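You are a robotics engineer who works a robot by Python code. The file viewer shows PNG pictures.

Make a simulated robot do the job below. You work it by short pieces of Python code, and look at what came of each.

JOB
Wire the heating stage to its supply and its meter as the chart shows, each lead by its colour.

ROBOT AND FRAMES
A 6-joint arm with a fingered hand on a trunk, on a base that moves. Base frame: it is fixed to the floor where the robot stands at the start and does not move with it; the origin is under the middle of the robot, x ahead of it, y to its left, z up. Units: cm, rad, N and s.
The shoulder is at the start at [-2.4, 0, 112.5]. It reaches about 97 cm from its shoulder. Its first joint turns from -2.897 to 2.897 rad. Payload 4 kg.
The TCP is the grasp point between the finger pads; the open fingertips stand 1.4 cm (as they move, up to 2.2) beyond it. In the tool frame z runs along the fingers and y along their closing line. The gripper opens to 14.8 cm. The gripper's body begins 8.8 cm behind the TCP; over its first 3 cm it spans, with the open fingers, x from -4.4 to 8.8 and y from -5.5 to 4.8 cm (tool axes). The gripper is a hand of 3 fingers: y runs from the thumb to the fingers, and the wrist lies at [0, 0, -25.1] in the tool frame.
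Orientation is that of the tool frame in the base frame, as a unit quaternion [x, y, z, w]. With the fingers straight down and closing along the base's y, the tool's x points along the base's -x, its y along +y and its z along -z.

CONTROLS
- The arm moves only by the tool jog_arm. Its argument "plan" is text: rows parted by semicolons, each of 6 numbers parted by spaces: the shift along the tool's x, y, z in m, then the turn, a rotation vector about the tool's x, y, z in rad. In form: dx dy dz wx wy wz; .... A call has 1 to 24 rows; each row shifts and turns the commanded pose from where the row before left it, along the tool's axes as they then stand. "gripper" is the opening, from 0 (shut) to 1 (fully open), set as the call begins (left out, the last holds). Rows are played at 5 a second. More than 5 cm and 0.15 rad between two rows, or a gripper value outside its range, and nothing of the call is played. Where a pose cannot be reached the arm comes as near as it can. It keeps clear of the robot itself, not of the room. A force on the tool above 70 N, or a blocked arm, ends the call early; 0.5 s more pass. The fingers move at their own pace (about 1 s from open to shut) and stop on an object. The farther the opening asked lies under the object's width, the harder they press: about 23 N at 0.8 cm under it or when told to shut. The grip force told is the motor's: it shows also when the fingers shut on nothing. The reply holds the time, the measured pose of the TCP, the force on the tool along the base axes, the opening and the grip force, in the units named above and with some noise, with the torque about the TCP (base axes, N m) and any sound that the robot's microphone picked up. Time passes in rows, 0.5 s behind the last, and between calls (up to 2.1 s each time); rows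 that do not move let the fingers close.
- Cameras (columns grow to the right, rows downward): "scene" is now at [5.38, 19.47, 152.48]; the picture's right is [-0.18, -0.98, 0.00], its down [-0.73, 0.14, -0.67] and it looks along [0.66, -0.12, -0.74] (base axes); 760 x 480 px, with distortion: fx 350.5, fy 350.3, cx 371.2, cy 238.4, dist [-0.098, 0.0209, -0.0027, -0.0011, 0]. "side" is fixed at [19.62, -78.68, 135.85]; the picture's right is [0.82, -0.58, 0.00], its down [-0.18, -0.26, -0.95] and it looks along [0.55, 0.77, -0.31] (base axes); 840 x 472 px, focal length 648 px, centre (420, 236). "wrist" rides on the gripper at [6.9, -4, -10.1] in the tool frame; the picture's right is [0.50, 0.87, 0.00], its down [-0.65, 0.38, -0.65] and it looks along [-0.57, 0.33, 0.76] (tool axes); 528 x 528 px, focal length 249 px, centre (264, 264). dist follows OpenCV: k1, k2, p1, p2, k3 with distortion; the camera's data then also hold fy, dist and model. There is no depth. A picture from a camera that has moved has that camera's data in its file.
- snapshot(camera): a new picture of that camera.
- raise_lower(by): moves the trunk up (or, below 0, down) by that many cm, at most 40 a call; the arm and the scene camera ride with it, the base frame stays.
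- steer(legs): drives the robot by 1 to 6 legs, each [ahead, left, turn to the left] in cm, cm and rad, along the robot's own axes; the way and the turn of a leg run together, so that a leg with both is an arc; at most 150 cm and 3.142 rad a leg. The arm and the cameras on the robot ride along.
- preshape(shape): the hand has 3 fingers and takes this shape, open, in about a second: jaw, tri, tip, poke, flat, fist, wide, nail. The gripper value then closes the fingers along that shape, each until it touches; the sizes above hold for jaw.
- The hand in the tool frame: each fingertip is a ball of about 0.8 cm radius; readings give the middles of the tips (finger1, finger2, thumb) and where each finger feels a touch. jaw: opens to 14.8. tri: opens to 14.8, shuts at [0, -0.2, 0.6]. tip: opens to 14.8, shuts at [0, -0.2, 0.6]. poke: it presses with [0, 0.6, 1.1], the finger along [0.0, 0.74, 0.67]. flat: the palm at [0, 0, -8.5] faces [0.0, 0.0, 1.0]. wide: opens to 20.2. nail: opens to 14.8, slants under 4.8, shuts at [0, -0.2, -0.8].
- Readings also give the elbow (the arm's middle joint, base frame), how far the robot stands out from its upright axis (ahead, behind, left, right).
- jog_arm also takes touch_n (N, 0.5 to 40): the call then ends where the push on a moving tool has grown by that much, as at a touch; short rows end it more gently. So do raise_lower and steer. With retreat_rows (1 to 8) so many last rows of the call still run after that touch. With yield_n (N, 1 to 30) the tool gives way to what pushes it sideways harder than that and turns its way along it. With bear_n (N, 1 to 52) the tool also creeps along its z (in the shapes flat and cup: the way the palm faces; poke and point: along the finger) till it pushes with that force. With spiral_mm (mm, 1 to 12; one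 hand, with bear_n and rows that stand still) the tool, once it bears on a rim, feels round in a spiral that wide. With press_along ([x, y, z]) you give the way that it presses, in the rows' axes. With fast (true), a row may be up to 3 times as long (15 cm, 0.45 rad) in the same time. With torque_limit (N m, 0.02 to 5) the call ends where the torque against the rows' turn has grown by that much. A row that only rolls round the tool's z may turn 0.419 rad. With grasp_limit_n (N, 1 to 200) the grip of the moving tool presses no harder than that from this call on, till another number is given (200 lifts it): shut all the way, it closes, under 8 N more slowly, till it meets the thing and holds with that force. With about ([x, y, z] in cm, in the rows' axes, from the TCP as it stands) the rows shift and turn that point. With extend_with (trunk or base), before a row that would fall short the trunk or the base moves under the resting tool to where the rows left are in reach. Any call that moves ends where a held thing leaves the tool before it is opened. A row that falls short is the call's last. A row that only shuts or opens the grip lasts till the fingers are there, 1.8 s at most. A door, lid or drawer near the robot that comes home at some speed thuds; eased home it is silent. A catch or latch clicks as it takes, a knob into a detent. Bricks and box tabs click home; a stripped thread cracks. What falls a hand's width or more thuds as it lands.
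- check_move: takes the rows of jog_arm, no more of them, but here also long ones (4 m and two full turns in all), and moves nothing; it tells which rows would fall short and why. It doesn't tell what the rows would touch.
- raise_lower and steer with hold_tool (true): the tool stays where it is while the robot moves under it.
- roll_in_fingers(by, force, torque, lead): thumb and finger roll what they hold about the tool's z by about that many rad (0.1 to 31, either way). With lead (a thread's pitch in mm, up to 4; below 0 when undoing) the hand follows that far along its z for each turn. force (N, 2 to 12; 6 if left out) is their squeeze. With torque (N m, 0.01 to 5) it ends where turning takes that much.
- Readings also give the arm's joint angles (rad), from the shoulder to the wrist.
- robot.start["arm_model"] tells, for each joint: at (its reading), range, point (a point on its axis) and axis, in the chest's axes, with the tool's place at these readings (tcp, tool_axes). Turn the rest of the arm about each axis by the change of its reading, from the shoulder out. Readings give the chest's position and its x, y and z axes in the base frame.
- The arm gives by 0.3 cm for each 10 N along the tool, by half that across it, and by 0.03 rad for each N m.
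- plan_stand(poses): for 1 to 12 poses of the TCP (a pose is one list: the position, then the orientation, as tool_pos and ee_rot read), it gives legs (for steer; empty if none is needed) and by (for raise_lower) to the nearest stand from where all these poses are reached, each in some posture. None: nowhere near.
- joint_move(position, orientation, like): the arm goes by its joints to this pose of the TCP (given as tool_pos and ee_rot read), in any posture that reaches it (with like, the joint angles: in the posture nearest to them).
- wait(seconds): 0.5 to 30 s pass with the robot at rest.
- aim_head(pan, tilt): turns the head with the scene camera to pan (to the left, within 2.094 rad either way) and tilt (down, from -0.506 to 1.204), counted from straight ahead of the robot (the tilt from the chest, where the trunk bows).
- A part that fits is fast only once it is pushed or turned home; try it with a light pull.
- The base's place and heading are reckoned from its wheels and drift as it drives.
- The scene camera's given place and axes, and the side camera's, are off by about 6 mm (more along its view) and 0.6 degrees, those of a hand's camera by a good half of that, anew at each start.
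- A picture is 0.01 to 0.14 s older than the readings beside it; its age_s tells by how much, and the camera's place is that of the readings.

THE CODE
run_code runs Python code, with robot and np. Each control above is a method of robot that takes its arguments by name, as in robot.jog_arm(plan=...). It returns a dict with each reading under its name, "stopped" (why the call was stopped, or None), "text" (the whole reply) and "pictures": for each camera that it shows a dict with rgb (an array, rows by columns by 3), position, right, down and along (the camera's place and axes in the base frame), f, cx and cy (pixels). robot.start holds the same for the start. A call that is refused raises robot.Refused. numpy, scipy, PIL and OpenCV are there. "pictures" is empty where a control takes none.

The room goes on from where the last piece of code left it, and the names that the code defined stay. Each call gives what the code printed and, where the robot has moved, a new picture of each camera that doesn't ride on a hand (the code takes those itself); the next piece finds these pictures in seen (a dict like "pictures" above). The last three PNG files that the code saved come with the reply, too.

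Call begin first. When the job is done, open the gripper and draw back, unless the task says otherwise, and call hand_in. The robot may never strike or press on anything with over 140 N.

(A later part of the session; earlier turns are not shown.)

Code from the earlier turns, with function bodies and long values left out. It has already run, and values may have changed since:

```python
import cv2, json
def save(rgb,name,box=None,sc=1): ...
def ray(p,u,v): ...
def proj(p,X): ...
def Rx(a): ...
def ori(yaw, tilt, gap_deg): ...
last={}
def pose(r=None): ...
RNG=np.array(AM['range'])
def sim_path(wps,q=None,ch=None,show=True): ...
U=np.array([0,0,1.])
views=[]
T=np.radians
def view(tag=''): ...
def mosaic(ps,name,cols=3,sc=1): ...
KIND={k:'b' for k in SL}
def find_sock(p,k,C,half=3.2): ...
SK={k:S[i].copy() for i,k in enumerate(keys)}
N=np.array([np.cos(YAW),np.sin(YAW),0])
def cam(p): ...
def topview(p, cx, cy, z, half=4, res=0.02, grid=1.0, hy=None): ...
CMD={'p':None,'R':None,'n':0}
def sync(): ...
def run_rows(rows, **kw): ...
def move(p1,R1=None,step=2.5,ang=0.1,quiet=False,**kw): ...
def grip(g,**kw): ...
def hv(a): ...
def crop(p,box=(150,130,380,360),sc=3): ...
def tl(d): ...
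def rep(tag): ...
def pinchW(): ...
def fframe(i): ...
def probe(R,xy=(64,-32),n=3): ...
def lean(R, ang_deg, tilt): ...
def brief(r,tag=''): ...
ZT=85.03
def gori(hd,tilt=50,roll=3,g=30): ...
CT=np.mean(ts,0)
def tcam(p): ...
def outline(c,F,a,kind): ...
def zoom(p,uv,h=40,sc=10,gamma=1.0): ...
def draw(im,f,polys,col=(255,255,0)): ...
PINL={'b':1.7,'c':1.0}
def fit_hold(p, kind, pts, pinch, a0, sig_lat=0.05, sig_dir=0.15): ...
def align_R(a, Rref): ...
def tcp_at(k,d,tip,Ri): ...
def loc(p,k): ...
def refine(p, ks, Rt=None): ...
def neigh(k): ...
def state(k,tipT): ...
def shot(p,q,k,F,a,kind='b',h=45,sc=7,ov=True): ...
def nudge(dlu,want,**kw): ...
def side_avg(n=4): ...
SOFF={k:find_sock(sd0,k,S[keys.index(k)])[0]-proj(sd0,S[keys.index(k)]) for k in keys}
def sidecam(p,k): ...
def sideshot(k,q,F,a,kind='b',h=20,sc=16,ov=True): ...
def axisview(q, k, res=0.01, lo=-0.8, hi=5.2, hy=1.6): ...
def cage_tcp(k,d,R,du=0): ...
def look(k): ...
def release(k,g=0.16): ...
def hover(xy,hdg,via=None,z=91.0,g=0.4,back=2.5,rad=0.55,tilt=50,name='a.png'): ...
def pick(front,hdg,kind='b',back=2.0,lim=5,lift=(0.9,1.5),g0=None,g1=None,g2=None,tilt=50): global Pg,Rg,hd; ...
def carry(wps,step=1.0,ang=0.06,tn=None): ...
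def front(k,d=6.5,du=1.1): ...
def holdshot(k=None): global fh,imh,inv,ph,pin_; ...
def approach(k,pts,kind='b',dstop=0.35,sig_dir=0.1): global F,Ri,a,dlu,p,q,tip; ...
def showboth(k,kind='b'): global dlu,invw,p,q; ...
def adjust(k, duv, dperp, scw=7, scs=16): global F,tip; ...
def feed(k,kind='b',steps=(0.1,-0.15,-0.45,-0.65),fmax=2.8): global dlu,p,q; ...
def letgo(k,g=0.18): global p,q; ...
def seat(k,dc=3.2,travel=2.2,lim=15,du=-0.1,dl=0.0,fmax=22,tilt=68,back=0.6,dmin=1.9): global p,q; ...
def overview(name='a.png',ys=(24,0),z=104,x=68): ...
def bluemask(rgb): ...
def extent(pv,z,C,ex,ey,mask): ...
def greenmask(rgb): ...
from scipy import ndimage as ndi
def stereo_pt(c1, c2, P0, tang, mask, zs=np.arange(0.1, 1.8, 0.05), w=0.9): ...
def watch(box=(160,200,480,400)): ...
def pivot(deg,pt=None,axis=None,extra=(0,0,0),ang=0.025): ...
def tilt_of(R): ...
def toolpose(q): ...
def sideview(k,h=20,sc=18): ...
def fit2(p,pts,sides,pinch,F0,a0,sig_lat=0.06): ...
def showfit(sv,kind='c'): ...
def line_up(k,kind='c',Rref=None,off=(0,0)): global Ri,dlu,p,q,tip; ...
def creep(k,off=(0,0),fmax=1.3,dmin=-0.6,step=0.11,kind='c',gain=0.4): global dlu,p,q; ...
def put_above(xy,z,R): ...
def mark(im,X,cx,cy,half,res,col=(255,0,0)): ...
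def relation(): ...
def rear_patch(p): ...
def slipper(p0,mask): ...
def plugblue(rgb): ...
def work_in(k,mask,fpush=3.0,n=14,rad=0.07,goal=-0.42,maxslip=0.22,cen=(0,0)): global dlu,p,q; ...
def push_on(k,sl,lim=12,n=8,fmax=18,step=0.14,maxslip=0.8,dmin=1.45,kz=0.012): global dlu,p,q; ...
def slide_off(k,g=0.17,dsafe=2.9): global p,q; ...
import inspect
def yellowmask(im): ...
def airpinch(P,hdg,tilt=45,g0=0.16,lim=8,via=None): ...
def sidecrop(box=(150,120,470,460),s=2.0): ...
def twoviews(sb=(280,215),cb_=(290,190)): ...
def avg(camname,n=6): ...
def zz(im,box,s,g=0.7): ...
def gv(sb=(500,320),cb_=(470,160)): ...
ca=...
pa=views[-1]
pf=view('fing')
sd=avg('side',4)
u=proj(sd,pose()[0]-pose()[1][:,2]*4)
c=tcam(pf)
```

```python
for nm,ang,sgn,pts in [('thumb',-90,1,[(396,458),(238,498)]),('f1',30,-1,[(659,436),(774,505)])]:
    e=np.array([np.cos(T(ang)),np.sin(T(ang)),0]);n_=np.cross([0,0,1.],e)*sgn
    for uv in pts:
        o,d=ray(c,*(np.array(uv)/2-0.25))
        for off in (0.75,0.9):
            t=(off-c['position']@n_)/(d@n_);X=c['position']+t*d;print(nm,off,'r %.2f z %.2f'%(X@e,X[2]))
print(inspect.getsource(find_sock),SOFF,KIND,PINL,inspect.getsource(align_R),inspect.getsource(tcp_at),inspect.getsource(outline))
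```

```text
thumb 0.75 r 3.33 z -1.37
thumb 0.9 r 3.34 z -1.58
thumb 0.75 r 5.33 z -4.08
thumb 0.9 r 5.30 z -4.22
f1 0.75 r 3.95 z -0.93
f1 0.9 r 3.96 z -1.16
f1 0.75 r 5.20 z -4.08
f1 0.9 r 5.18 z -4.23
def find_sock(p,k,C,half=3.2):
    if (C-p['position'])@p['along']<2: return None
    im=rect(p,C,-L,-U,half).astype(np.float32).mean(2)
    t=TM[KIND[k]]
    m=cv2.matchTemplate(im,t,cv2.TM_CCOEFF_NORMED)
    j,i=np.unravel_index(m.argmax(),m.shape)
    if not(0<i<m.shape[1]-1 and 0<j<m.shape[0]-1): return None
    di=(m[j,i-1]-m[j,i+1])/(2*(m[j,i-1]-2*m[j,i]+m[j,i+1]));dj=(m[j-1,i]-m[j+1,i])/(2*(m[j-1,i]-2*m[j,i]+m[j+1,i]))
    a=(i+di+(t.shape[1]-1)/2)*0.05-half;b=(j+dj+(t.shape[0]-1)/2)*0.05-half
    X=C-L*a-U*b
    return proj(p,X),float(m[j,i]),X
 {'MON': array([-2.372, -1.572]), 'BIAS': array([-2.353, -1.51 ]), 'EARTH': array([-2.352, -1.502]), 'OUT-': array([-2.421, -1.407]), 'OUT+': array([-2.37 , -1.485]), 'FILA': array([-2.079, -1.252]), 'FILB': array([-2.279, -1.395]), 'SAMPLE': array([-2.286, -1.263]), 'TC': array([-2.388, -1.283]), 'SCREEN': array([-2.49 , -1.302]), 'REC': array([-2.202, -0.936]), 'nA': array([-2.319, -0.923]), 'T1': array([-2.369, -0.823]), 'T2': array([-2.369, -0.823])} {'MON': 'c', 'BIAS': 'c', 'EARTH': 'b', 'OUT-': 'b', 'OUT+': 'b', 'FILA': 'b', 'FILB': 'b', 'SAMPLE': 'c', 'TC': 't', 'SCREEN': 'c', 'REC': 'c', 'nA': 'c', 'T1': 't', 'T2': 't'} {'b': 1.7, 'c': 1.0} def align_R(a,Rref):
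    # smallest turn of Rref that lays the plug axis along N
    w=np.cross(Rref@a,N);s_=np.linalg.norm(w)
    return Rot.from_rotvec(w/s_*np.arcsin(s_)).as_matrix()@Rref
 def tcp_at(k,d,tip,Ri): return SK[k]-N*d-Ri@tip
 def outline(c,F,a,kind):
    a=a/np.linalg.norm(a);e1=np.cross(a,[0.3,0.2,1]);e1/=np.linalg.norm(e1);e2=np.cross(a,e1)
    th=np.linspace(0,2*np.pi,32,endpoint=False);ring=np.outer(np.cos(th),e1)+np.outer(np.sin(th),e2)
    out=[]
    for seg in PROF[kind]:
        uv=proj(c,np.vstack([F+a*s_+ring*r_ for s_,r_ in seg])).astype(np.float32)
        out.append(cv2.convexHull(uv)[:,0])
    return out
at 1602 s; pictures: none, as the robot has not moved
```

```python
GL,GW,GT,GP=2.68,2.4,1.3,1.25
def gpolys(c,Fg,Rp):
    # Rp columns: axis, mark side, axis x mark
    A,M,Nn=Rp.T;out=[]
    cs=[(1,1),(1,-1),(-1,-1),(-1,1)]
    for s_ in (0,-GL): out.append(proj(c,np.array([Fg+A*s_+M*i*GW/2+Nn*j*GT/2 for i,j in cs])))
    for i,j in cs: out.append(proj(c,np.array([Fg+A*s_+M*i*GW/2+Nn*j*GT/2 for s_ in (0,-GL)])))
    th=np.linspace(0,2*np.pi,24,endpoint=False);ring=np.outer(np.cos(th),M)+np.outer(np.sin(th),Nn)
    for off,segs in [(0.56,[(0,0.29),(GP-0.35,0.29),(GP-0.1,0.2),(GP,0.08)]),(-0.56,[(0,0.22),(GP-0.3,0.22),(GP-0.1,0.16),(GP,0.06)]),(0,[(-GL,0.36),(-GL-0.9,0.26)])]:
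        uv=proj(c,np.vstack([Fg+M*off+A*s_+ring*r_ for s_,r_ in segs])).astype(np.float32);out.append(cv2.convexHull(uv)[:,0])
    return out
def flatR(h): 
    A=hv(h);M=hv(h-np.pi/2);return np.array([A,M,np.cross(A,M)]).T
hg=T(-15.3);Cg=np.array([73.1,-32.41,ZT+GT/2]);Fg=Cg+hv(hg)*GL/2;Rp=flatR(hg)
im,f_,_=zoom(ca,proj(ca,Cg),45,9,0.8);draw(im,f_,gpolys(ca,Fg,Rp))
sdc=sidecam(sd,'nA');im2,f_,_=zoom(sdc,proj(sdc,Cg),22,18,0.8);draw(im2,f_,gpolys(sdc,Fg,Rp))
mosaic([im,cv2.resize(im2,(810,810))],'a.png',2)
DEL=16;TILT=57
Rg=ori(hg+T(DEL),T(TILT),-90)
Rs=np.array([N,U,np.cross(N,U)]).T     # plug axes at the socket
Ri=Rs@Rp.T@Rg
print('tool z at socket',Ri[:,2],'cam dir',Ri@CT)
Pg=Cg-Rg@np.array([0,1.2,0.55])
print(RNG)
for k_ in ('TC','T2'):
    Pi=SK[k_]-N*3.5
    print(k_,sim_path([(np.array([71,-32,96.]),Rg),(Pg,Rg),(Pg+U*8,Rg),(Pi-N*8+U*6,Ri),(Pi,Ri)])[0])
```

```text
tool z at socket [ 0.845 -0.483 -0.231] cam dir [-4.952  8.395  8.651]
[[-2.862  2.862]
 [-1.466  2.059]
 [ 0.     0.   ]
 [ 0.035  2.566]
 [-2.862  2.862]
 [-2.007  2.007]
 [-3.002  3.002]]
  -> [ 71. -32.  96.] q [ 0.783  0.602  1.984 -1.12  -0.798  3.693] min|j6| 0.63 margin -0.69 jump 0.08 e 0.0000
  -> [ 73.292 -32.408  86.986] q [ 0.738  0.835  1.862 -0.98  -0.835  3.546] min|j6| 0.80 margin -0.66 jump 0.03 e 0.0000
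  -> [ 73.292 -32.408  94.986] q [ 0.753  0.651  1.911 -1.109 -0.773  3.714] min|j6| 0.77 margin -0.71 jump 0.03 e 0.0000
  -> [77.012 -8.603 95.031] q [-0.088  0.71   2.179  0.629 -1.246  1.334] min|j6| 0.69 margin -0.61 jump 0.11 e 0.0000
  -> [84.989 -8.006 89.031] q [-0.084  0.93   1.841  0.652 -1.151  1.259] min|j6| 1.15 margin 0.43 jump 0.05 e 0.0000
TC False
  -> [ 71. -32.  96.] q [ 0.783  0.602  1.984 -1.12  -0.798  3.693] min|j6| 0.63 margin -0.69 jump 0.08 e 0.0000
  -> [ 73.292 -32.408  86.986] q [ 0.738  0.835  1.862 -0.98  -0.835  3.546] min|j6| 0.80 margin -0.66 jump 0.03 e 0.0000
  -> [ 73.292 -32.408  94.986] q [ 0.753  0.651  1.911 -1.109 -0.773  3.714] min|j6| 0.77 margin -0.71 jump 0.03 e 0.0000
  -> [ 79.591 -42.988  94.969] q [ 0.634  0.869  1.729 -0.158 -0.915  1.565] min|j6| 0.63 margin -0.64 jump 0.09 e 0.0000
  -> [ 87.568 -42.391  88.969] q [ 0.539  1.093  1.392 -0.043 -0.797  1.508] min|j6| 0.80 margin 0.88 jump 0.06 e 0.0000
T2 False
at 1602 s; pictures: a.png
```

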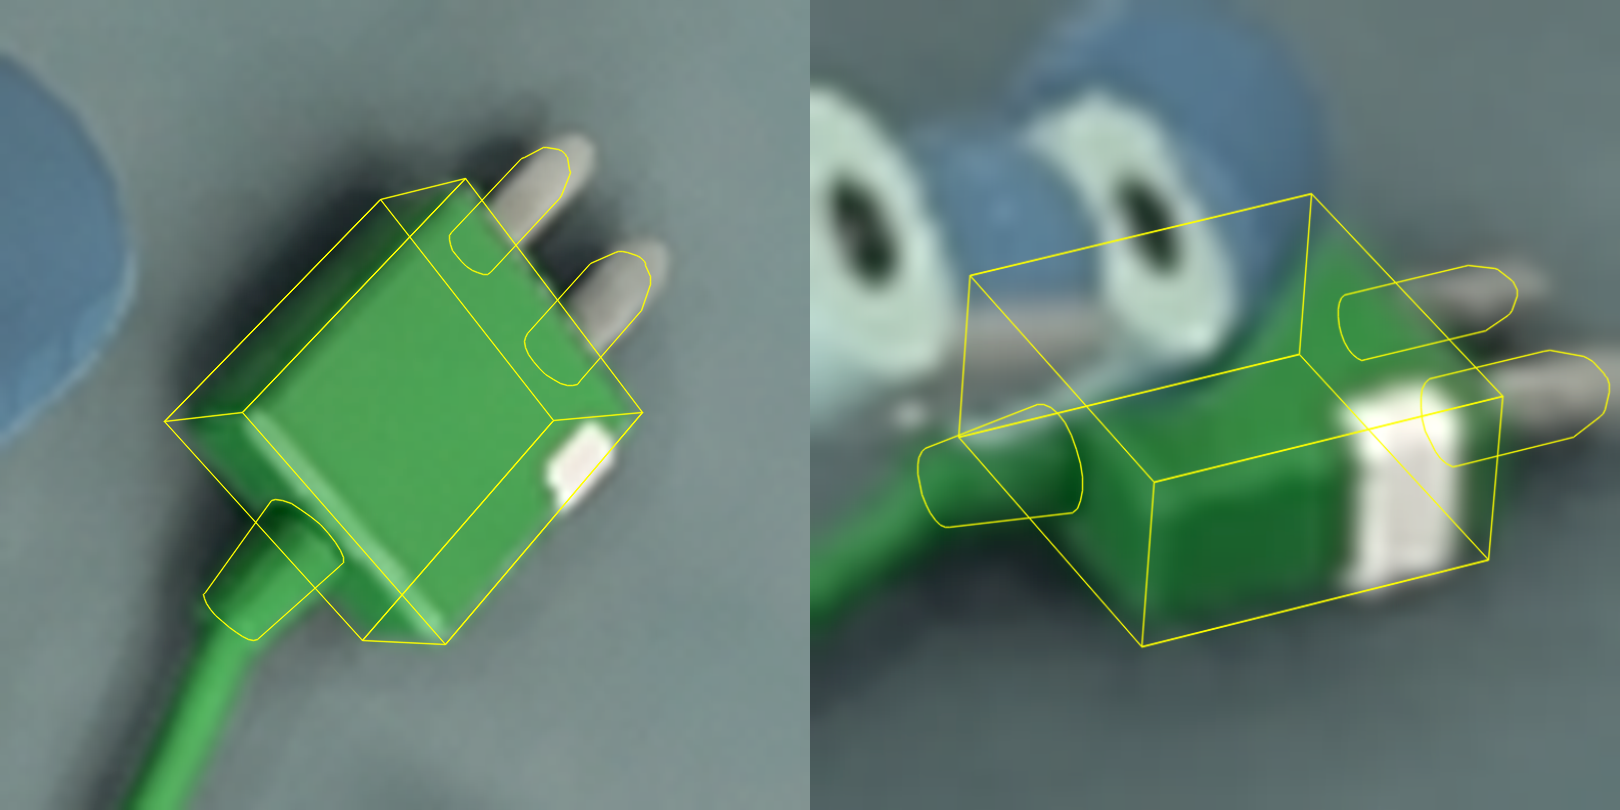

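```python
GT,GP=1.12,1.4
def fit_flat(c,Cg,hg,show=True):
    # fits a flat-lying plug to the green silhouette and top edges in one hand-camera picture
    g=greenmask(c['rgb']);w_=(c['rgb'].min(2)>200).astype(float);g=np.maximum(g,w_)
    def sil(x):
        Rp=flatR(x[2]);C=np.array([x[0],x[1],ZT+GT/2]);A,M,Nn=Rp.T
        P=np.array([C+A*s*(GL/2-0.03)+M*i*(GW/2-0.03)+Nn*j*(GT/2-0.03) for s in(1,-1) for i in(1,-1) for j in(1,-1)])
        return cv2.convexHull(proj(c,P).astype(np.float32))[:,0].astype(float)
    def cost(x):
        h=sil(x);cen=h.mean(0);tot=0;n=0
        for i in range(len(h)):
            p0,p1=h[i],h[(i+1)%len(h)];l=np.linalg.norm(p1-p0);t=(p1-p0)/l;nn=np.array([t[1],-t[0]]);nn*=np.sign(nn@(p0-cen))
            s=p0+np.linspace(0.1,0.9,12)[:,None]*(p1-p0)
            for d in (0.6,1.3):
                a_=s-nn*d;b_=s+nn*d
                tot+=l*(ndi.map_coordinates(g,[a_[:,1],a_[:,0]],order=1)-ndi.map_coordinates(g,[b_[:,1],b_[:,0]],order=1)).mean()
        return -tot
    from scipy.optimize import minimize
    x0=np.array([Cg[0],Cg[1],hg]);so_=minimize(cost,x0,method='Nelder-Mead',options=dict(initial_simplex=np.vstack([x0,x0+np.diag([0.12,0.12,0.06])]),xatol=1e-3,fatol=1e-2))
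    x=so_.x;Cg=np.array([x[0],x[1],ZT+GT/2]);print('flat fit',Cg,'hdg %.1f'%np.degrees(x[2]),'score %.0f'%-so_.fun)
    if show:
        im,f_,_=zoom(c,proj(c,Cg),45,9,0.8);draw(im,f_,gpolys(c,Cg+hv(x[2])*GL/2,flatR(x[2])));save(im,'a.png')
    return Cg,x[2]
Cg,hg=fit_flat(ca,Cg,hg)
def gpose(Cg,hg,gap,DEL,TILT,s0=0.1,r=2.4):
    Rg=gori(hg+T(DEL),TILT,0,gap);top=np.array([np.cos(T(gap)),np.sin(T(gap)),0])
    Pk=np.array([Cg[0],Cg[1],ZT+0.85])-hv(hg)*s0
    return Pk-Rg@(-0.5*r*top+np.array([0,0,0.55])),Rg
def pickg(Cg,hg,gap,DEL=16,TILT=57,lim=6,g2=0.0,s0=0.1,lift=(0.9,1.5)):
    global Pg,Rg,gp
    Pg,Rg=gpose(Cg,hg,gap,DEL,TILT,s0);ims=[];gp=[]
    ok,_=sim_path([(Pg+U*3,Rg),(Pg,Rg)])
    if not ok: print('NOT OK');return
    move(Pg+U*3,Rg,gripper=0.29,quiet=True,grasp_limit_n=200)
    move(Pg+U*0.85,Rg,step=0.8,touch_n=4)
    run_rows([[0]*6]*12,bear_n=3,press_along=tl(-U));rep('down')
    run_rows([[0]*6]*3,gripper=0.245)
    run_rows([[0]*6]*8,bear_n=5,press_along=tl(-U));rep('down')
    gp.append(view());ims.append(crop(gp[-1],(180,160,340,320),4))
    run_rows([[0]*6]*8,gripper=g2,grasp_limit_n=lim,bear_n=5,press_along=tl(-U));rep('closed')
    gp.append(view());ims.append(crop(gp[-1],(180,160,340,320),4))
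    for h in lift:
        move(CMD['p']+U*h,step=0.3,quiet=True)
        gp.append(view());rep('lift');ims.append(crop(gp[-1],(180,160,340,320),4))
    mosaic(ims,'b.png',2,0.8)
pickg(Cg,hg,30,DEL=16,TILT=57,lim=6,g2=0.001)
```

```text
flat fit [ 73.167 -32.572  85.59 ] hdg -15.9 score 161
  -> [ 73.264 -32.544  90.186] q [ 0.743  0.759  1.891 -1.012 -0.807  1.506] min|j6| 0.68 margin 0.56 jump 0.06 e 0.0000
  -> [ 73.264 -32.544  87.186] q [ 0.738  0.829  1.867 -0.968 -0.831  1.451] min|j6| 0.81 margin 0.68 jump 0.02 e 0.0000
err 0.07/0.006 p [73.32, -32.59, 88.05] F [-0.1, 0.0, -0.8] op 4.15 ff 0.2  
down z 87.47 op 4.22 ff 0.0 F [0.71, -0.24, 3.1] 
    tips [[2.45, 1.55, 0.56], [-2.59, 1.51, 0.68], [0.0, -2.92, 0.66]] 
    touch [None, None, [-0.44, -3.07, 1.52]] 
    W [None, None, [73.43, -30.21, 85.03]] tipz [89.608 85.861 85.874]
down z 87.28 op 3.52 ff 0.0 F [0.12, -0.29, 0.23] 
    tips [[2.26, 1.32, 0.63], [-2.16, 1.35, 0.55], [-0.05, -2.6, 0.57]] 
    touch [None, None, [-0.5, -2.8, 1.55]] 
    W [None, None, [73.7, -30.45, 84.89]] tipz [89.135 85.991 85.83 ]
closed z 87.04 op 2.01 ff 6.5 F [0.03, 1.45, 4.85] 
    tips [[0.02, 0.03, 0.18], [-1.59, 1.05, 0.66], [-0.06, -2.21, 0.49]] 
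    touch [None, [-1.23, 0.62, 0.72], [-0.44, -1.9, 0.79]] 
    W [None, [73.47, -33.58, 86.02], [73.22, -31.01, 85.49]] tipz [86.97  85.971 85.797]
lift z 87.68 op 1.97 ff 2.9 F [0.1, 0.28, -0.27] 
    tips [[0.33, 0.14, 0.47], [-1.72, 1.02, 0.5], [-0.02, -2.26, 0.6]] 
    touch [None, [-1.35, 0.43, 0.64], [-0.31, -1.79, 0.55]] 
    W [None, [73.35, -33.7, 86.54], [73.16, -31.26, 86.4]] tipz [87.724 86.592 86.383]
lift z 89.39 op 1.97 ff 3.2 F [-0.1, 0.3, -0.29] 
    tips [[0.33, 0.14, 0.47], [-1.72, 1.02, 0.5], [-0.02, -2.26, 0.6]] 
    touch [None, [-1.36, 0.49, 0.74], [-0.37, -1.76, 0.61]] 
    W [None, [73.36, -33.69, 88.21], [73.1, -31.25, 88.05]] tipz [89.434 88.302 88.093]
at 1619 s; pictures: scene, side, a.png, b.png
```

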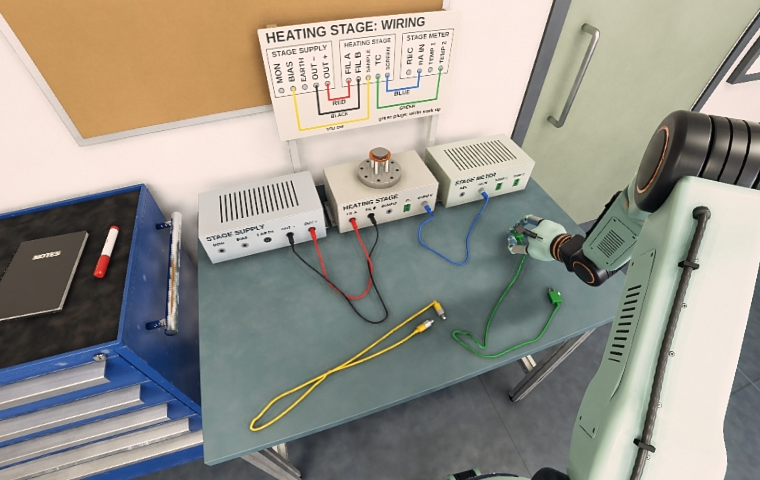

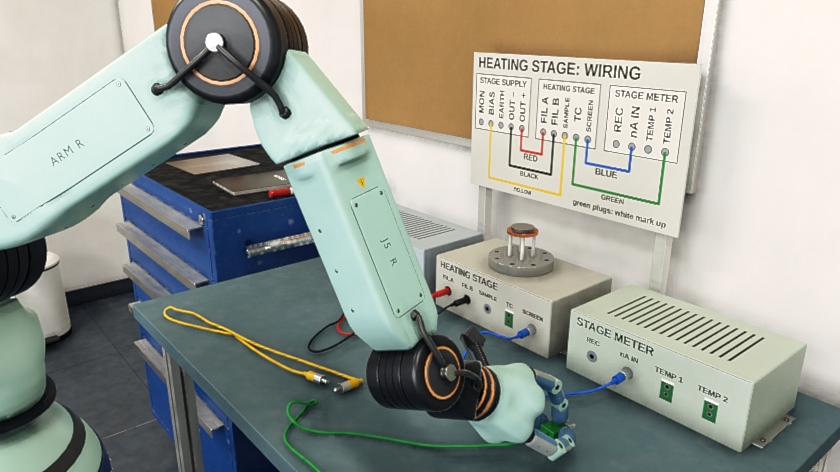

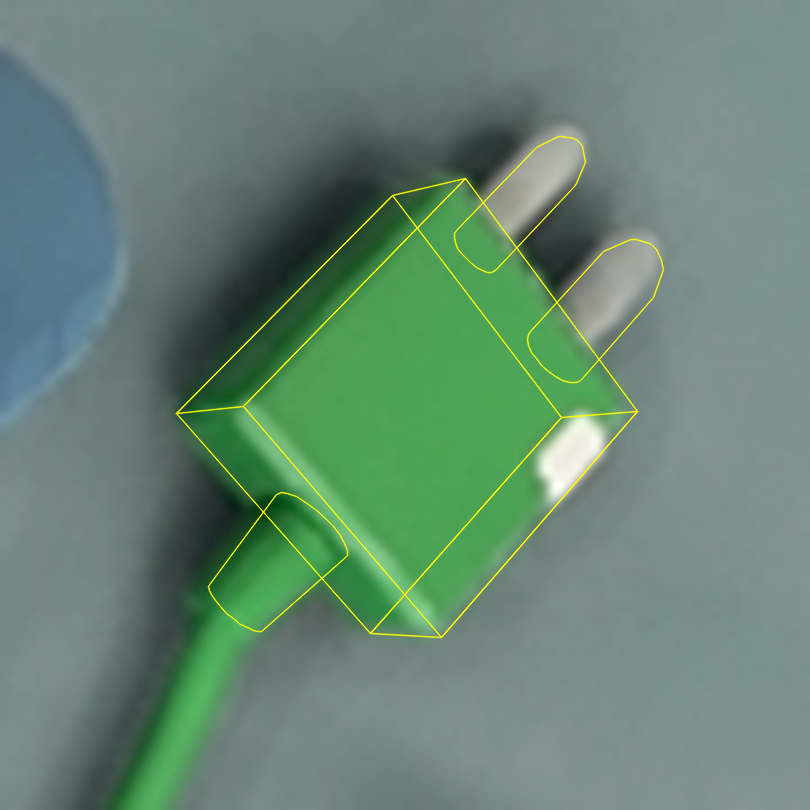

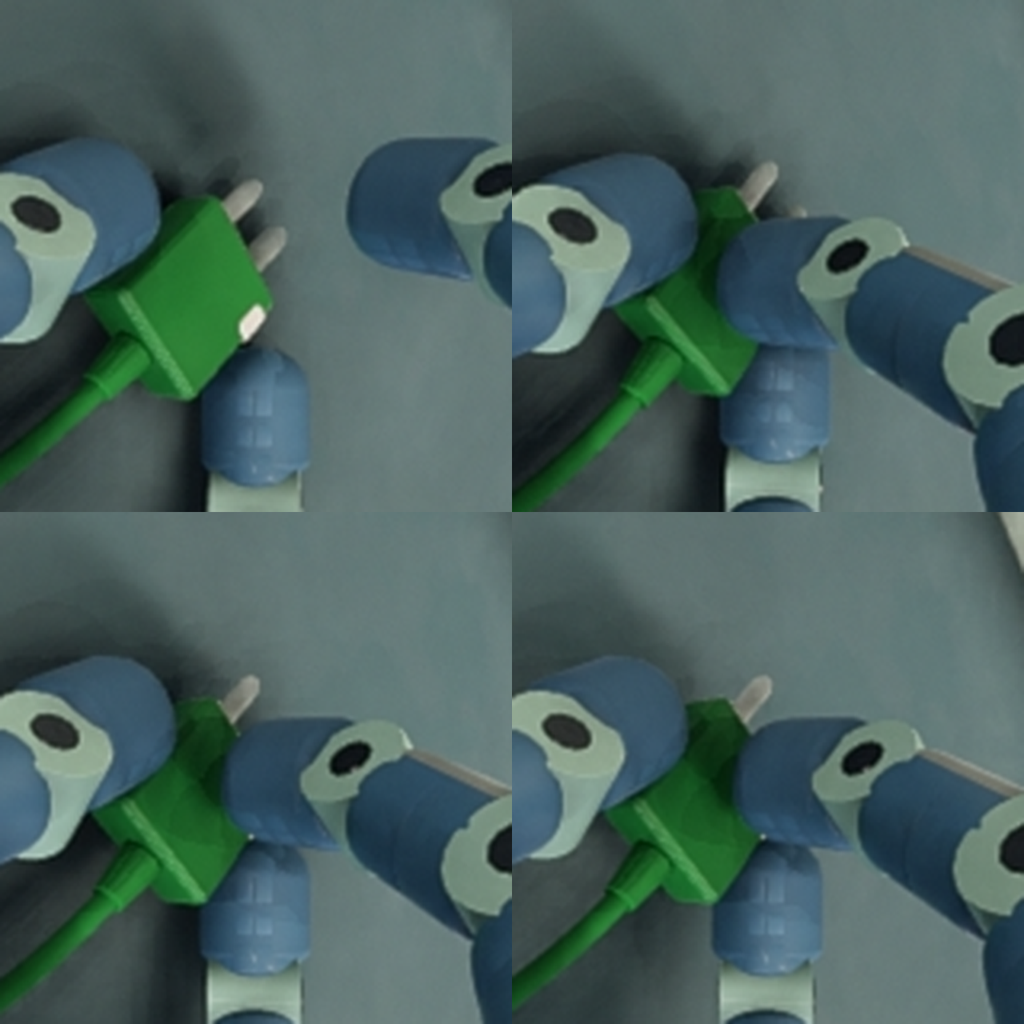

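```python
ims=[]
for p_ in gp:
    im,f_,iv=zoom(p_,(228,232),42,9,0.75);ims.append(im)
mosaic(ims,'a.png',2)
c_=cam(gp[1]);save(topview(c_,73.2,-32.5,ZT+GT,3,0.01),'b.png')
```

```text
at 1619 s; pictures: a.png, b.png
```

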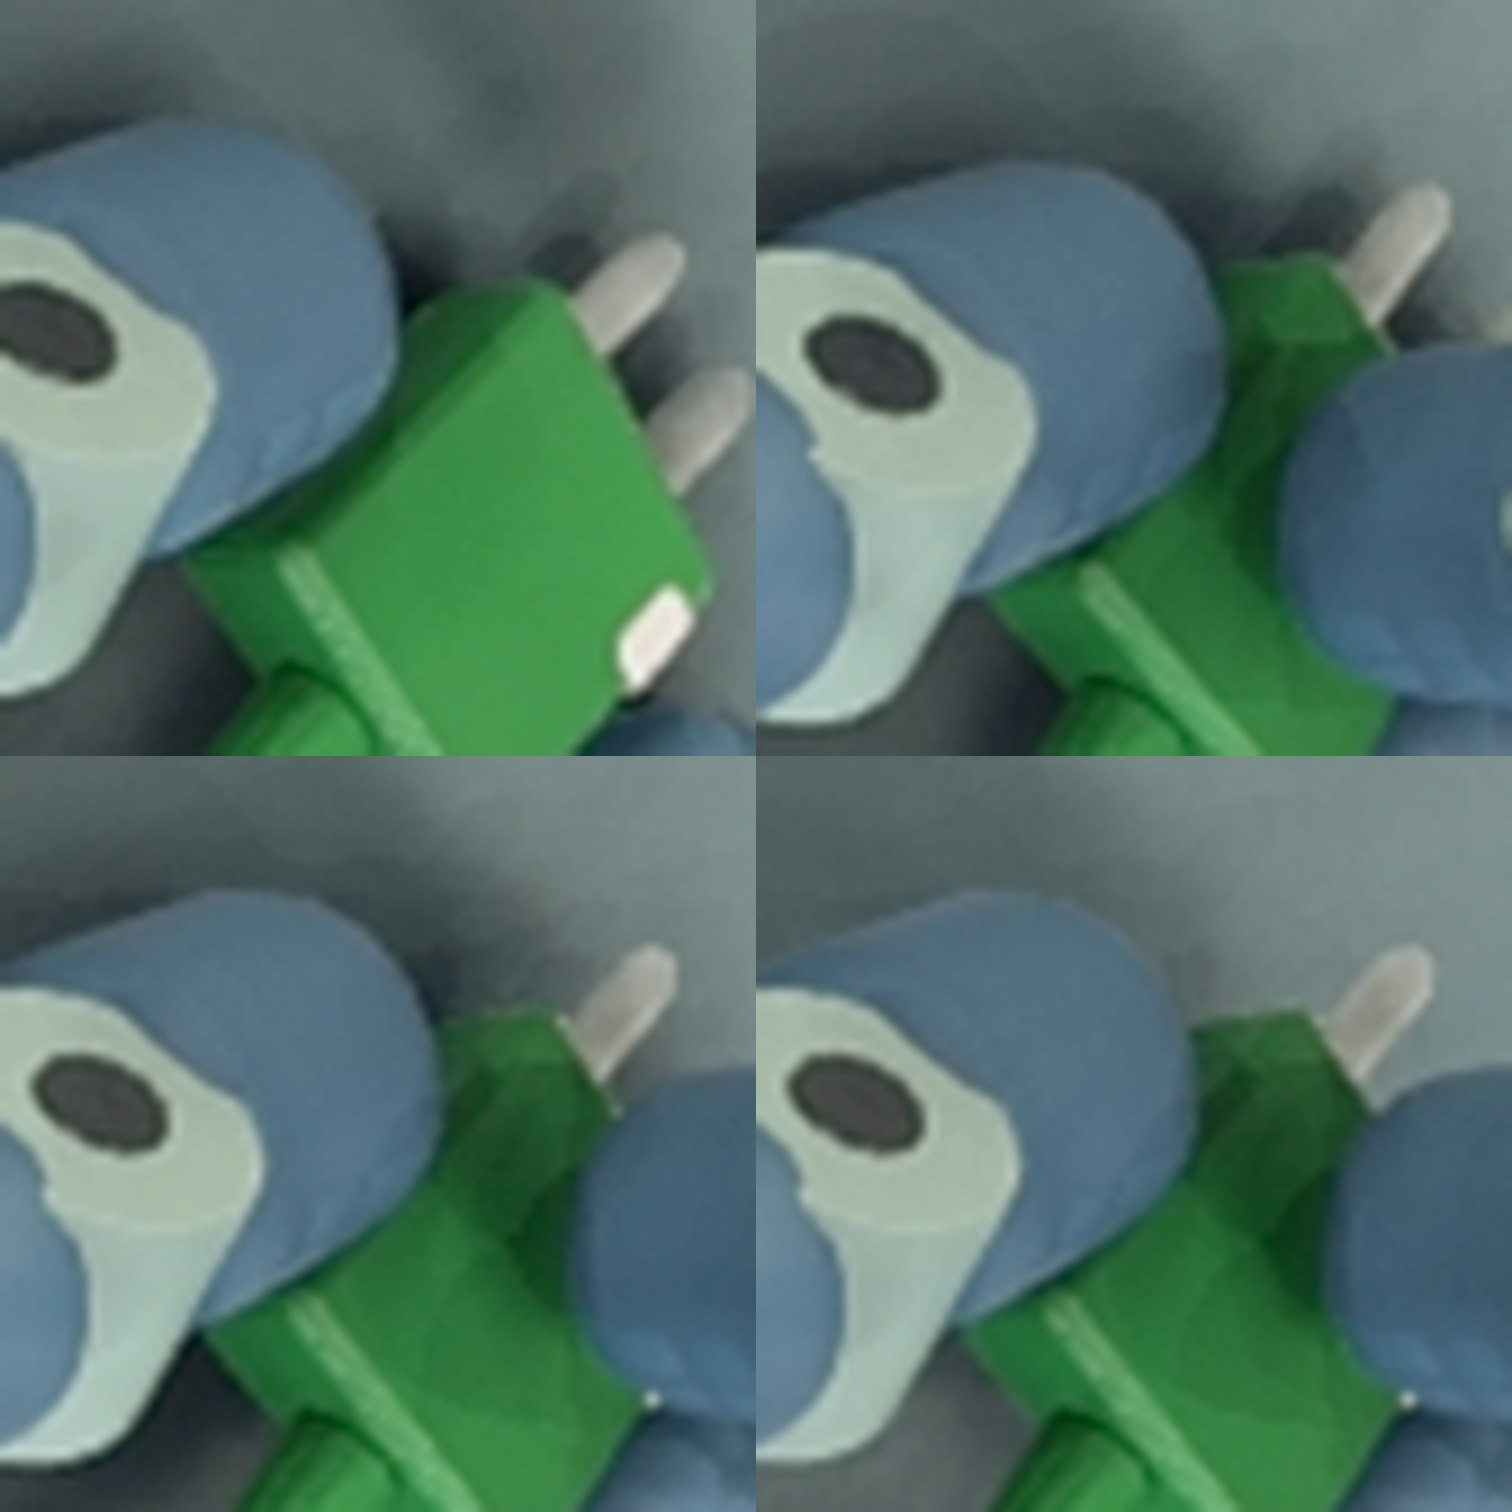

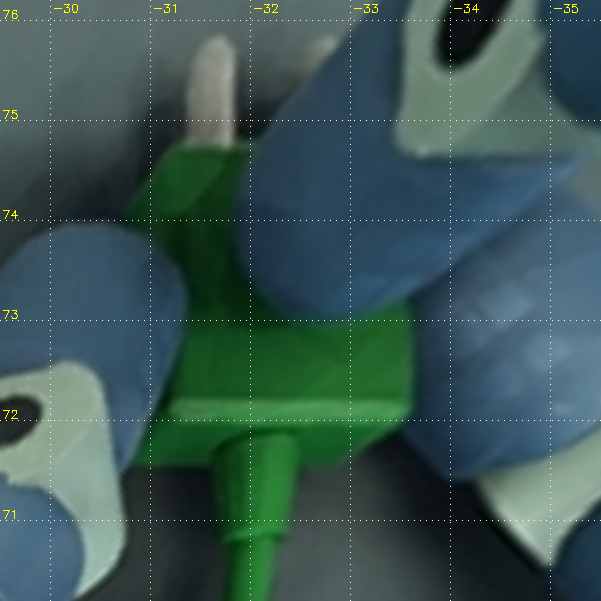

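```python
def putg(C,h,gap=30,TILT=57,s0=0.1,gopen=0.27,via=None):
    P,R=gpose(np.array([C[0],C[1],0]),T(h),gap,0,TILT,s0,r=2.1)
    wps=(via or [])+[(P+U*2.0,R)]
    ok,_=sim_path(wps+[(P,R)])
    if not ok: print('NOT OK');return False
    for P_,R_ in wps: move(P_,R_,step=1.0,ang=0.06,quiet=True)
    move(P-U*0.1,R,step=0.4,touch_n=2.5)
    grip(gopen,grasp_limit_n=200);sync()
    move(CMD['p']+U*5,step=0.8,quiet=True)
    return True
putg((70,-29),70,via=[(np.array([71.5,-31,89.5]),gori(T(35),57,0))])
```

```text
-> [ 71.5 -31.   89.5] q [ 0.853  0.922  1.524 -1.778 -1.127  1.74 ] min|j6| 0.84 margin 0.70 jump 0.09 e 0.0000
  -> [ 70.004 -28.99   89.06 ] q [ 0.814  1.162  0.971 -2.213 -1.581  1.802] min|j6| 1.16 margin 0.43 jump 0.06 e 0.0000
  -> [ 70.004 -28.99   87.06 ] q [ 0.811  1.203  0.946 -2.212 -1.569  1.791] min|j6| 1.57 margin 0.43 jump 0.02 e 0.0000
err 0.15/0.006 p [70.01, -28.94, 87.1] F [0.0, 0.8, 1.4] op 1.99 ff 3.5 STOP:stopped in row 6: the force on the tool changed by as much as was asked {'touch': [None, [-1.42, 0.62, 0.76], [-0.34, -1.77, 0.73]]}
grip p [70.04, -28.95, 87.37] F [-2.0, 0.5, 5.9] op 4.27 ff 13.0  {'mean force': [0.66, 0.13, 3.98], 'touch': [None, None, [-0.53, -2.95, 1.31]]}
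   tips [[2.09, 1.15, 0.47], [-2.18, 1.35, 0.46], [0.01, -2.8, 0.37]]
at 1629 s; pictures: scene, side
```

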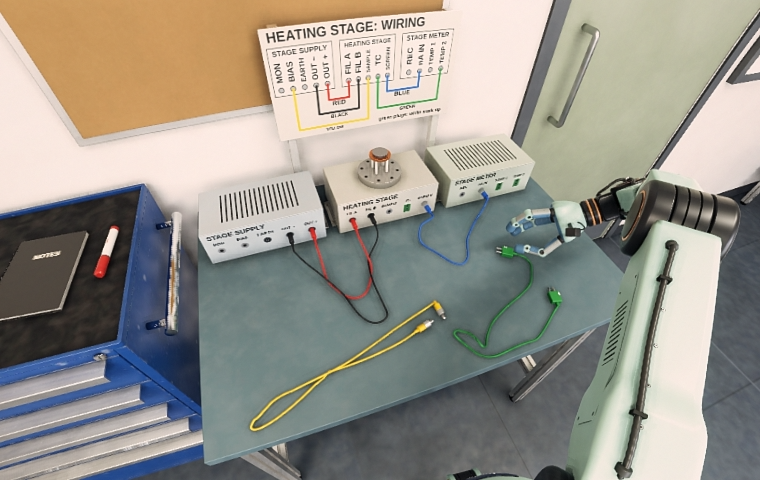

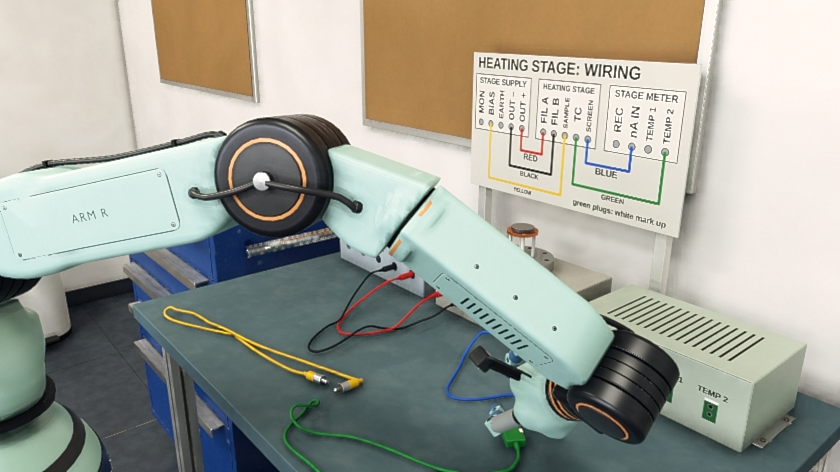

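```python
via=[(np.array([70,-29,97.]),gori(T(20),55,0)),(np.array([70,-29,97.]),gori(T(-30),57,0)),(np.array([70,-28,97.]),gori(T(-75),55,0))]
ca=hover((70,-29),-110,z=91.5,back=1.5,rad=GT,g=0.55,tilt=55,via=via)
Cg,hg=fit_flat(ca,np.array([70,-29.,0]),T(70))
save(topview(ca,70,-29,ZT+GT,5,0.0125),'b.png')
```

```text
-> [ 70. -29.  97.] q [ 0.83   0.619  1.869 -1.569 -0.941  1.754] min|j6| 0.94 margin 0.46 jump 0.08 e 0.0000
  -> [ 70. -29.  97.] q [ 0.497  0.461  2.219 -0.014 -0.65   1.129] min|j6| 0.65 margin 0.35 jump 0.13 e 0.0000
  -> [ 70. -28.  97.] q [ 0.173  0.559  1.911  1.583 -0.818  0.368] min|j6| 0.63 margin 0.35 jump 0.13 e 0.0000
  -> [ 70.513 -27.59   95.5  ] q [ 0.136  0.813  1.407  2.149 -1.256  0.281] min|j6| 0.85 margin 0.69 jump 0.07 e 0.0000
  -> [ 70.513 -27.59   91.5  ] q [ 0.135  0.887  1.391  2.133 -1.225  0.333] min|j6| 1.22 margin 0.72 jump 0.03 e 0.0000
 p [70.63, -27.57, 91.49] F [-0.1, -0.8, -0.1] op 8.07 ff 0.1  
flat fit [ 69.893 -28.634  85.59 ] hdg 65.7 score 93
at 1638 s; pictures: scene, side, a.png, b.png
```

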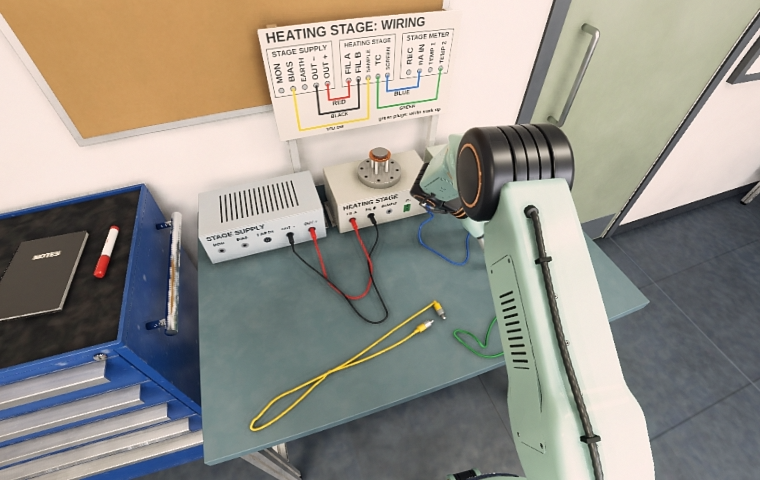

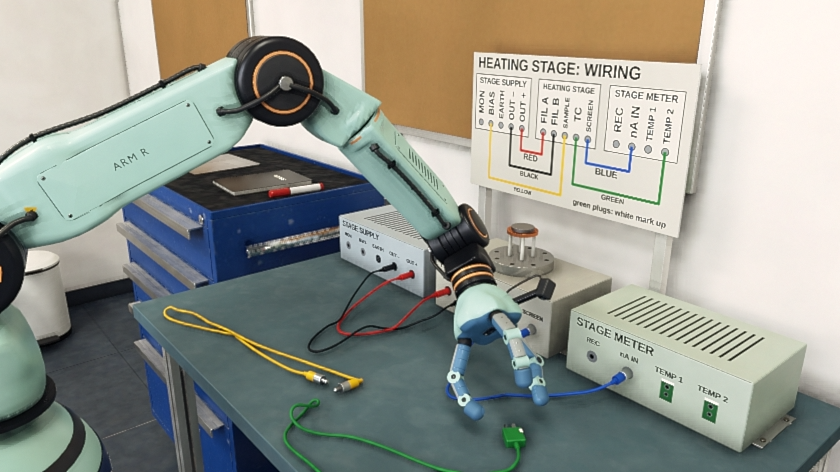

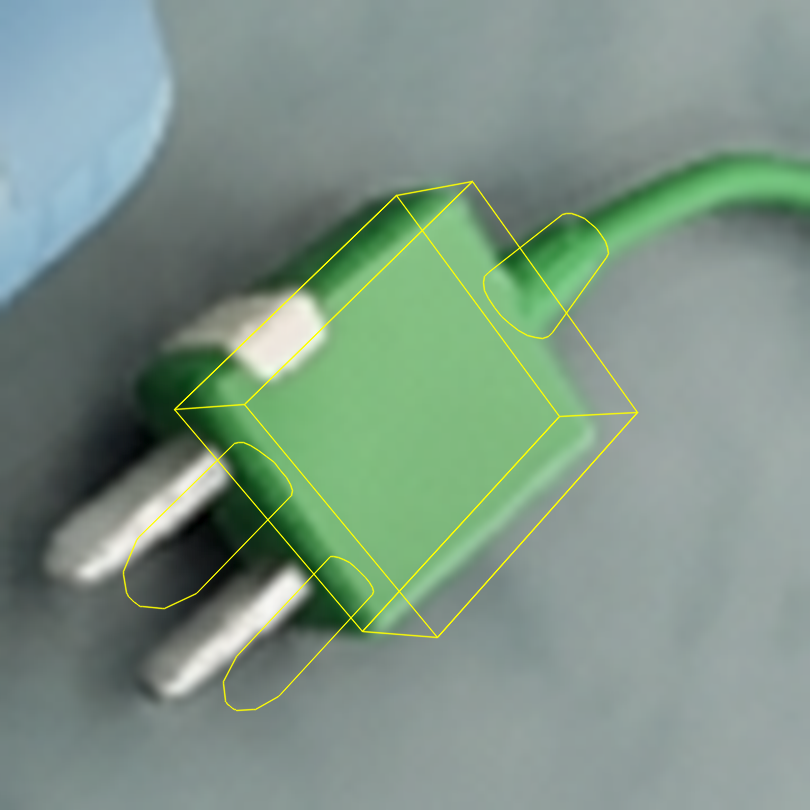

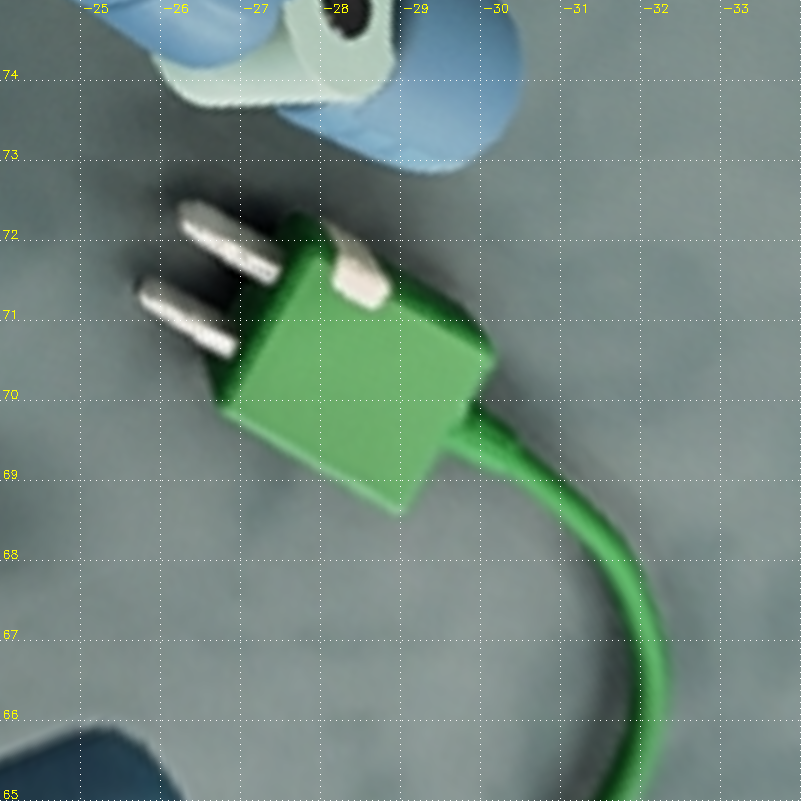

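```python
Cg=np.array([70.21,-28.46,ZT+GT/2]);hg=T(59)
pickg(Cg,hg-np.pi,30,DEL=0,TILT=55,lim=6,g2=0.001,s0=0.9)
c_=cam(gp[1]);save(topview(c_,70.2,-28.5,ZT+GT,3,0.01),'a.png')
```

```text
-> [ 70.551 -27.892  90.178] q [ 0.16   1.022  1.132  2.283 -1.415  0.251] min|j6| 1.27 margin 0.58 jump 0.07 e 0.0000
  -> [ 70.551 -27.892  87.178] q [ 0.159  1.081  1.104  2.28  -1.396  0.275] min|j6| 1.40 margin 0.58 jump 0.02 e 0.0000
err 0.15/0.005 p [70.58, -27.76, 88.1] F [-0.1, -0.5, -0.6] op 4.18 ff 0.0  
down z 87.51 op 4.17 ff 0.0 F [-0.01, -0.89, 2.88] 
    tips [[2.43, 1.39, 0.56], [-2.56, 1.41, 0.69], [0.01, -3.01, 0.55]] 
    touch [None, None, [-0.46, -3.07, 1.52]] 
    W [None, None, [72.45, -29.05, 85.07]] tipz [89.488 85.864 85.979]
down z 87.36 op 3.60 ff 0.1 F [1.0, -1.14, 5.94] 
    tips [[2.31, 1.29, 0.62], [-2.25, 1.26, 0.64], [-0.01, -2.54, 0.59]] 
    touch [None, None, [-0.57, -2.84, 1.49]] 
    W [None, None, [72.29, -29.08, 84.95]] tipz [89.175 85.898 85.988]
closed z 86.98 op 2.02 ff 6.8 F [0.21, -1.16, 5.17] 
    tips [[0.1, 0.06, 0.22], [-1.83, 1.34, 0.46], [-0.08, -1.9, 0.47]] 
    touch [[-0.33, -0.05, 1.02], [-1.51, 0.83, 0.45], [-0.31, -1.6, 0.84]] 
    W [[70.08, -28.27, 86.14], [69.33, -26.89, 85.99], [71.54, -28.47, 85.62]] tipz [86.95  85.967 85.874]
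lift z 87.74 op 1.96 ff 3.4 F [0.4, 0.28, 0.05] 
    tips [[0.32, 0.2, 0.49], [-1.84, 1.11, 0.58], [0.03, -2.0, 0.56]] 
    touch [None, [-1.54, 0.58, 0.59], [-0.25, -1.52, 0.59]] 
    W [None, [69.48, -27.03, 86.55], [71.58, -28.32, 86.6]] tipz [87.769 86.563 86.615]
lift z 89.10 op 1.91 ff 2.8 F [-0.22, 0.09, -0.33] 
    tips [[0.32, 0.2, 0.49], [-1.89, 1.19, 0.57], [0.03, -2.0, 0.56]] 
    touch [None, [-1.6, 0.65, 0.58], [-0.22, -1.46, 0.59]] 
    W [None, [69.36, -26.99, 87.9], [71.48, -28.35, 88.0]] tipz [89.129 87.926 87.975]
at 1656 s; pictures: scene, side, b.png, a.png
```

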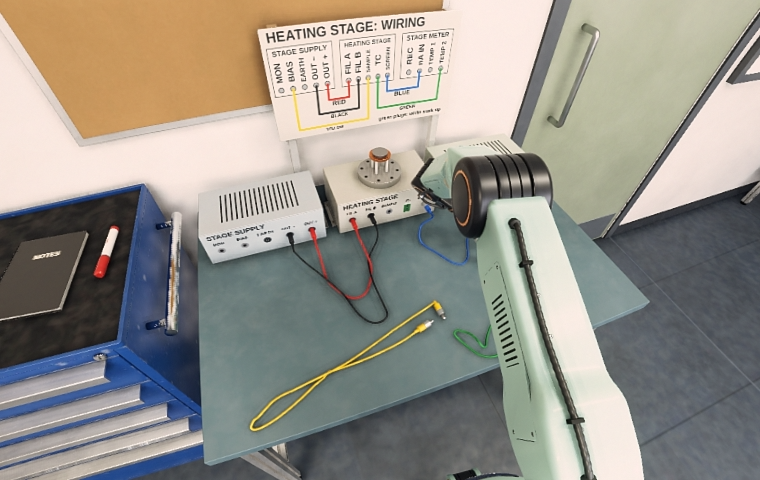

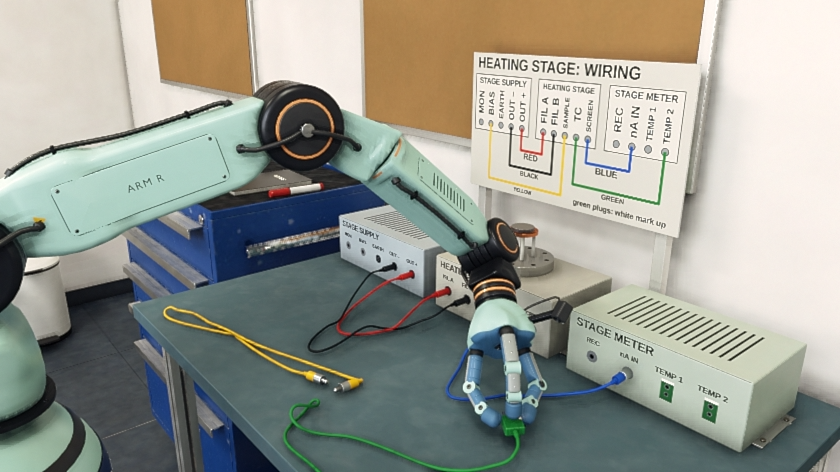

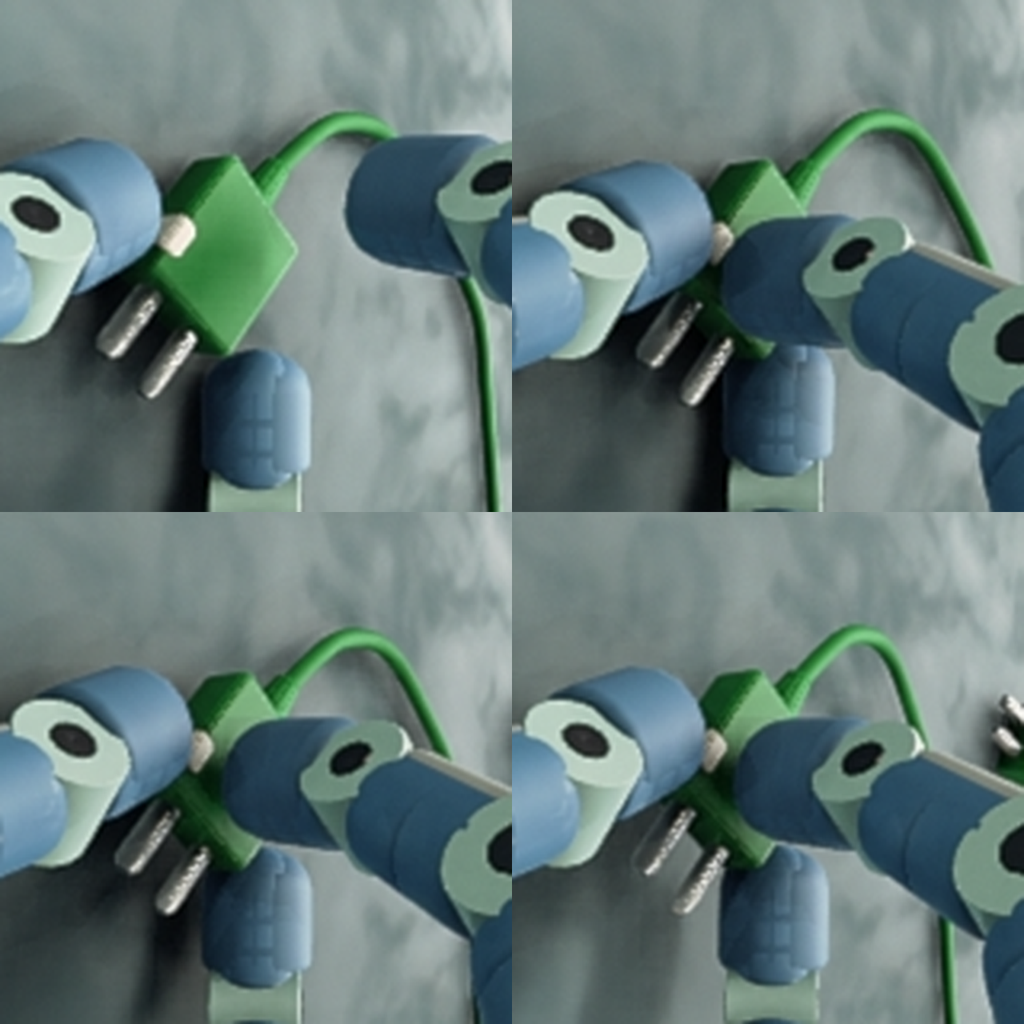

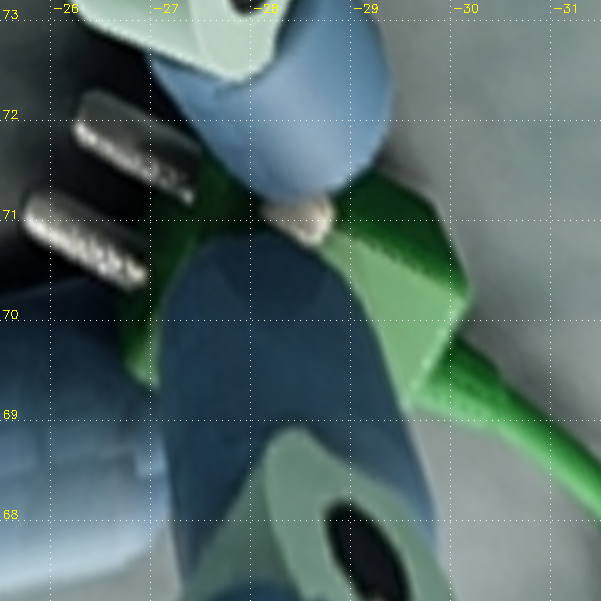

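```python
def chain(i,tipc):
    # points of finger i (tool frame) with their radii
    ang={0:30,1:150,2:-90}[i];e=np.array([np.cos(T(ang)),np.sin(T(ang)),0]);r=np.hypot(*tipc[:2]);z=np.array([0,0,1.])
    return [(np.array(tipc),0.82),(e*(3.95+(r-2.3)*0.85)+z*-1.05,0.82),(e*(5.2+(r-2.3)*0.5)+z*-4.15,0.92)]
def hold_from_table(p,Fw,h):
    tp,tR=p['tool'];return tR.T@(np.array([Fw[0],Fw[1],ZT+GT/2])-tp),tR.T@flatR(h)
Ft,Rpt=hold_from_table(gp[1],(70.62,-27.38),T(61))
im,f_,_=zoom(gp[-1],(240,235),45,9,0.8);draw(im,f_,gpolys(tcam(gp[-1]),Ft,Rpt));save(im,'b.png')
def edge_pose(xy,h,th):
    A=hv(T(h))*np.cos(T(th))+U*np.sin(T(th));M=-hv(T(h))*np.sin(T(th))+U*np.cos(T(th))
    Rw=np.array([A,M,np.cross(A,M)]).T;R=Rw@Rpt.T
    Fw=np.array([xy[0],xy[1],ZT])+A*GL+M*GW/2
    return Fw-R@Ft,R
for th in (28,32,36,40):
    P,R=edge_pose((69.3,-30),45,th)
    print(th,[round((P+R@c_)[2]-r_-ZT,2) for c_,r_ in chain(1,last['fingertips'][1])],'wrist',(P-25.1*R[:,2]).round(1))
Pe,Re=edge_pose((69.3,-30),45,36)
print(sim_path([(CMD['p']+U*3,CMD['R']),(Pe+U*3.5,Re),(Pe,Re)])[0])
```

```text
28 [np.float64(-0.24), np.float64(-0.53), np.float64(-0.14)] wrist [71.8 -5.3 97.5]
32 [np.float64(-0.07), np.float64(-0.2), np.float64(0.41)] wrist [71.1 -5.9 98.8]
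36 [np.float64(0.1), np.float64(0.13), np.float64(0.95)] wrist [ 70.4  -6.6 100.1]
40 [np.float64(0.26), np.float64(0.46), np.float64(1.48)] wrist [ 69.6  -7.4 101.3]
  -> [ 70.5   -27.783  92.243] q [ 0.159  0.982  1.15   2.285 -1.431  0.232] min|j6| 1.42 margin 0.58 jump 0.03 e 0.0000
  -> [ 69.086 -28.248  90.929] q [ 0.124  0.811  1.67   1.818 -1.076  2.43 ] min|j6| 1.05 margin 0.57 jump 0.08 e 0.0000
  -> [ 69.086 -28.248  87.429] q [ 0.123  0.888  1.641  1.794 -1.066  2.483] min|j6| 1.07 margin 0.52 jump 0.03 e 0.0000
True
at 1656 s; pictures: b.png
```

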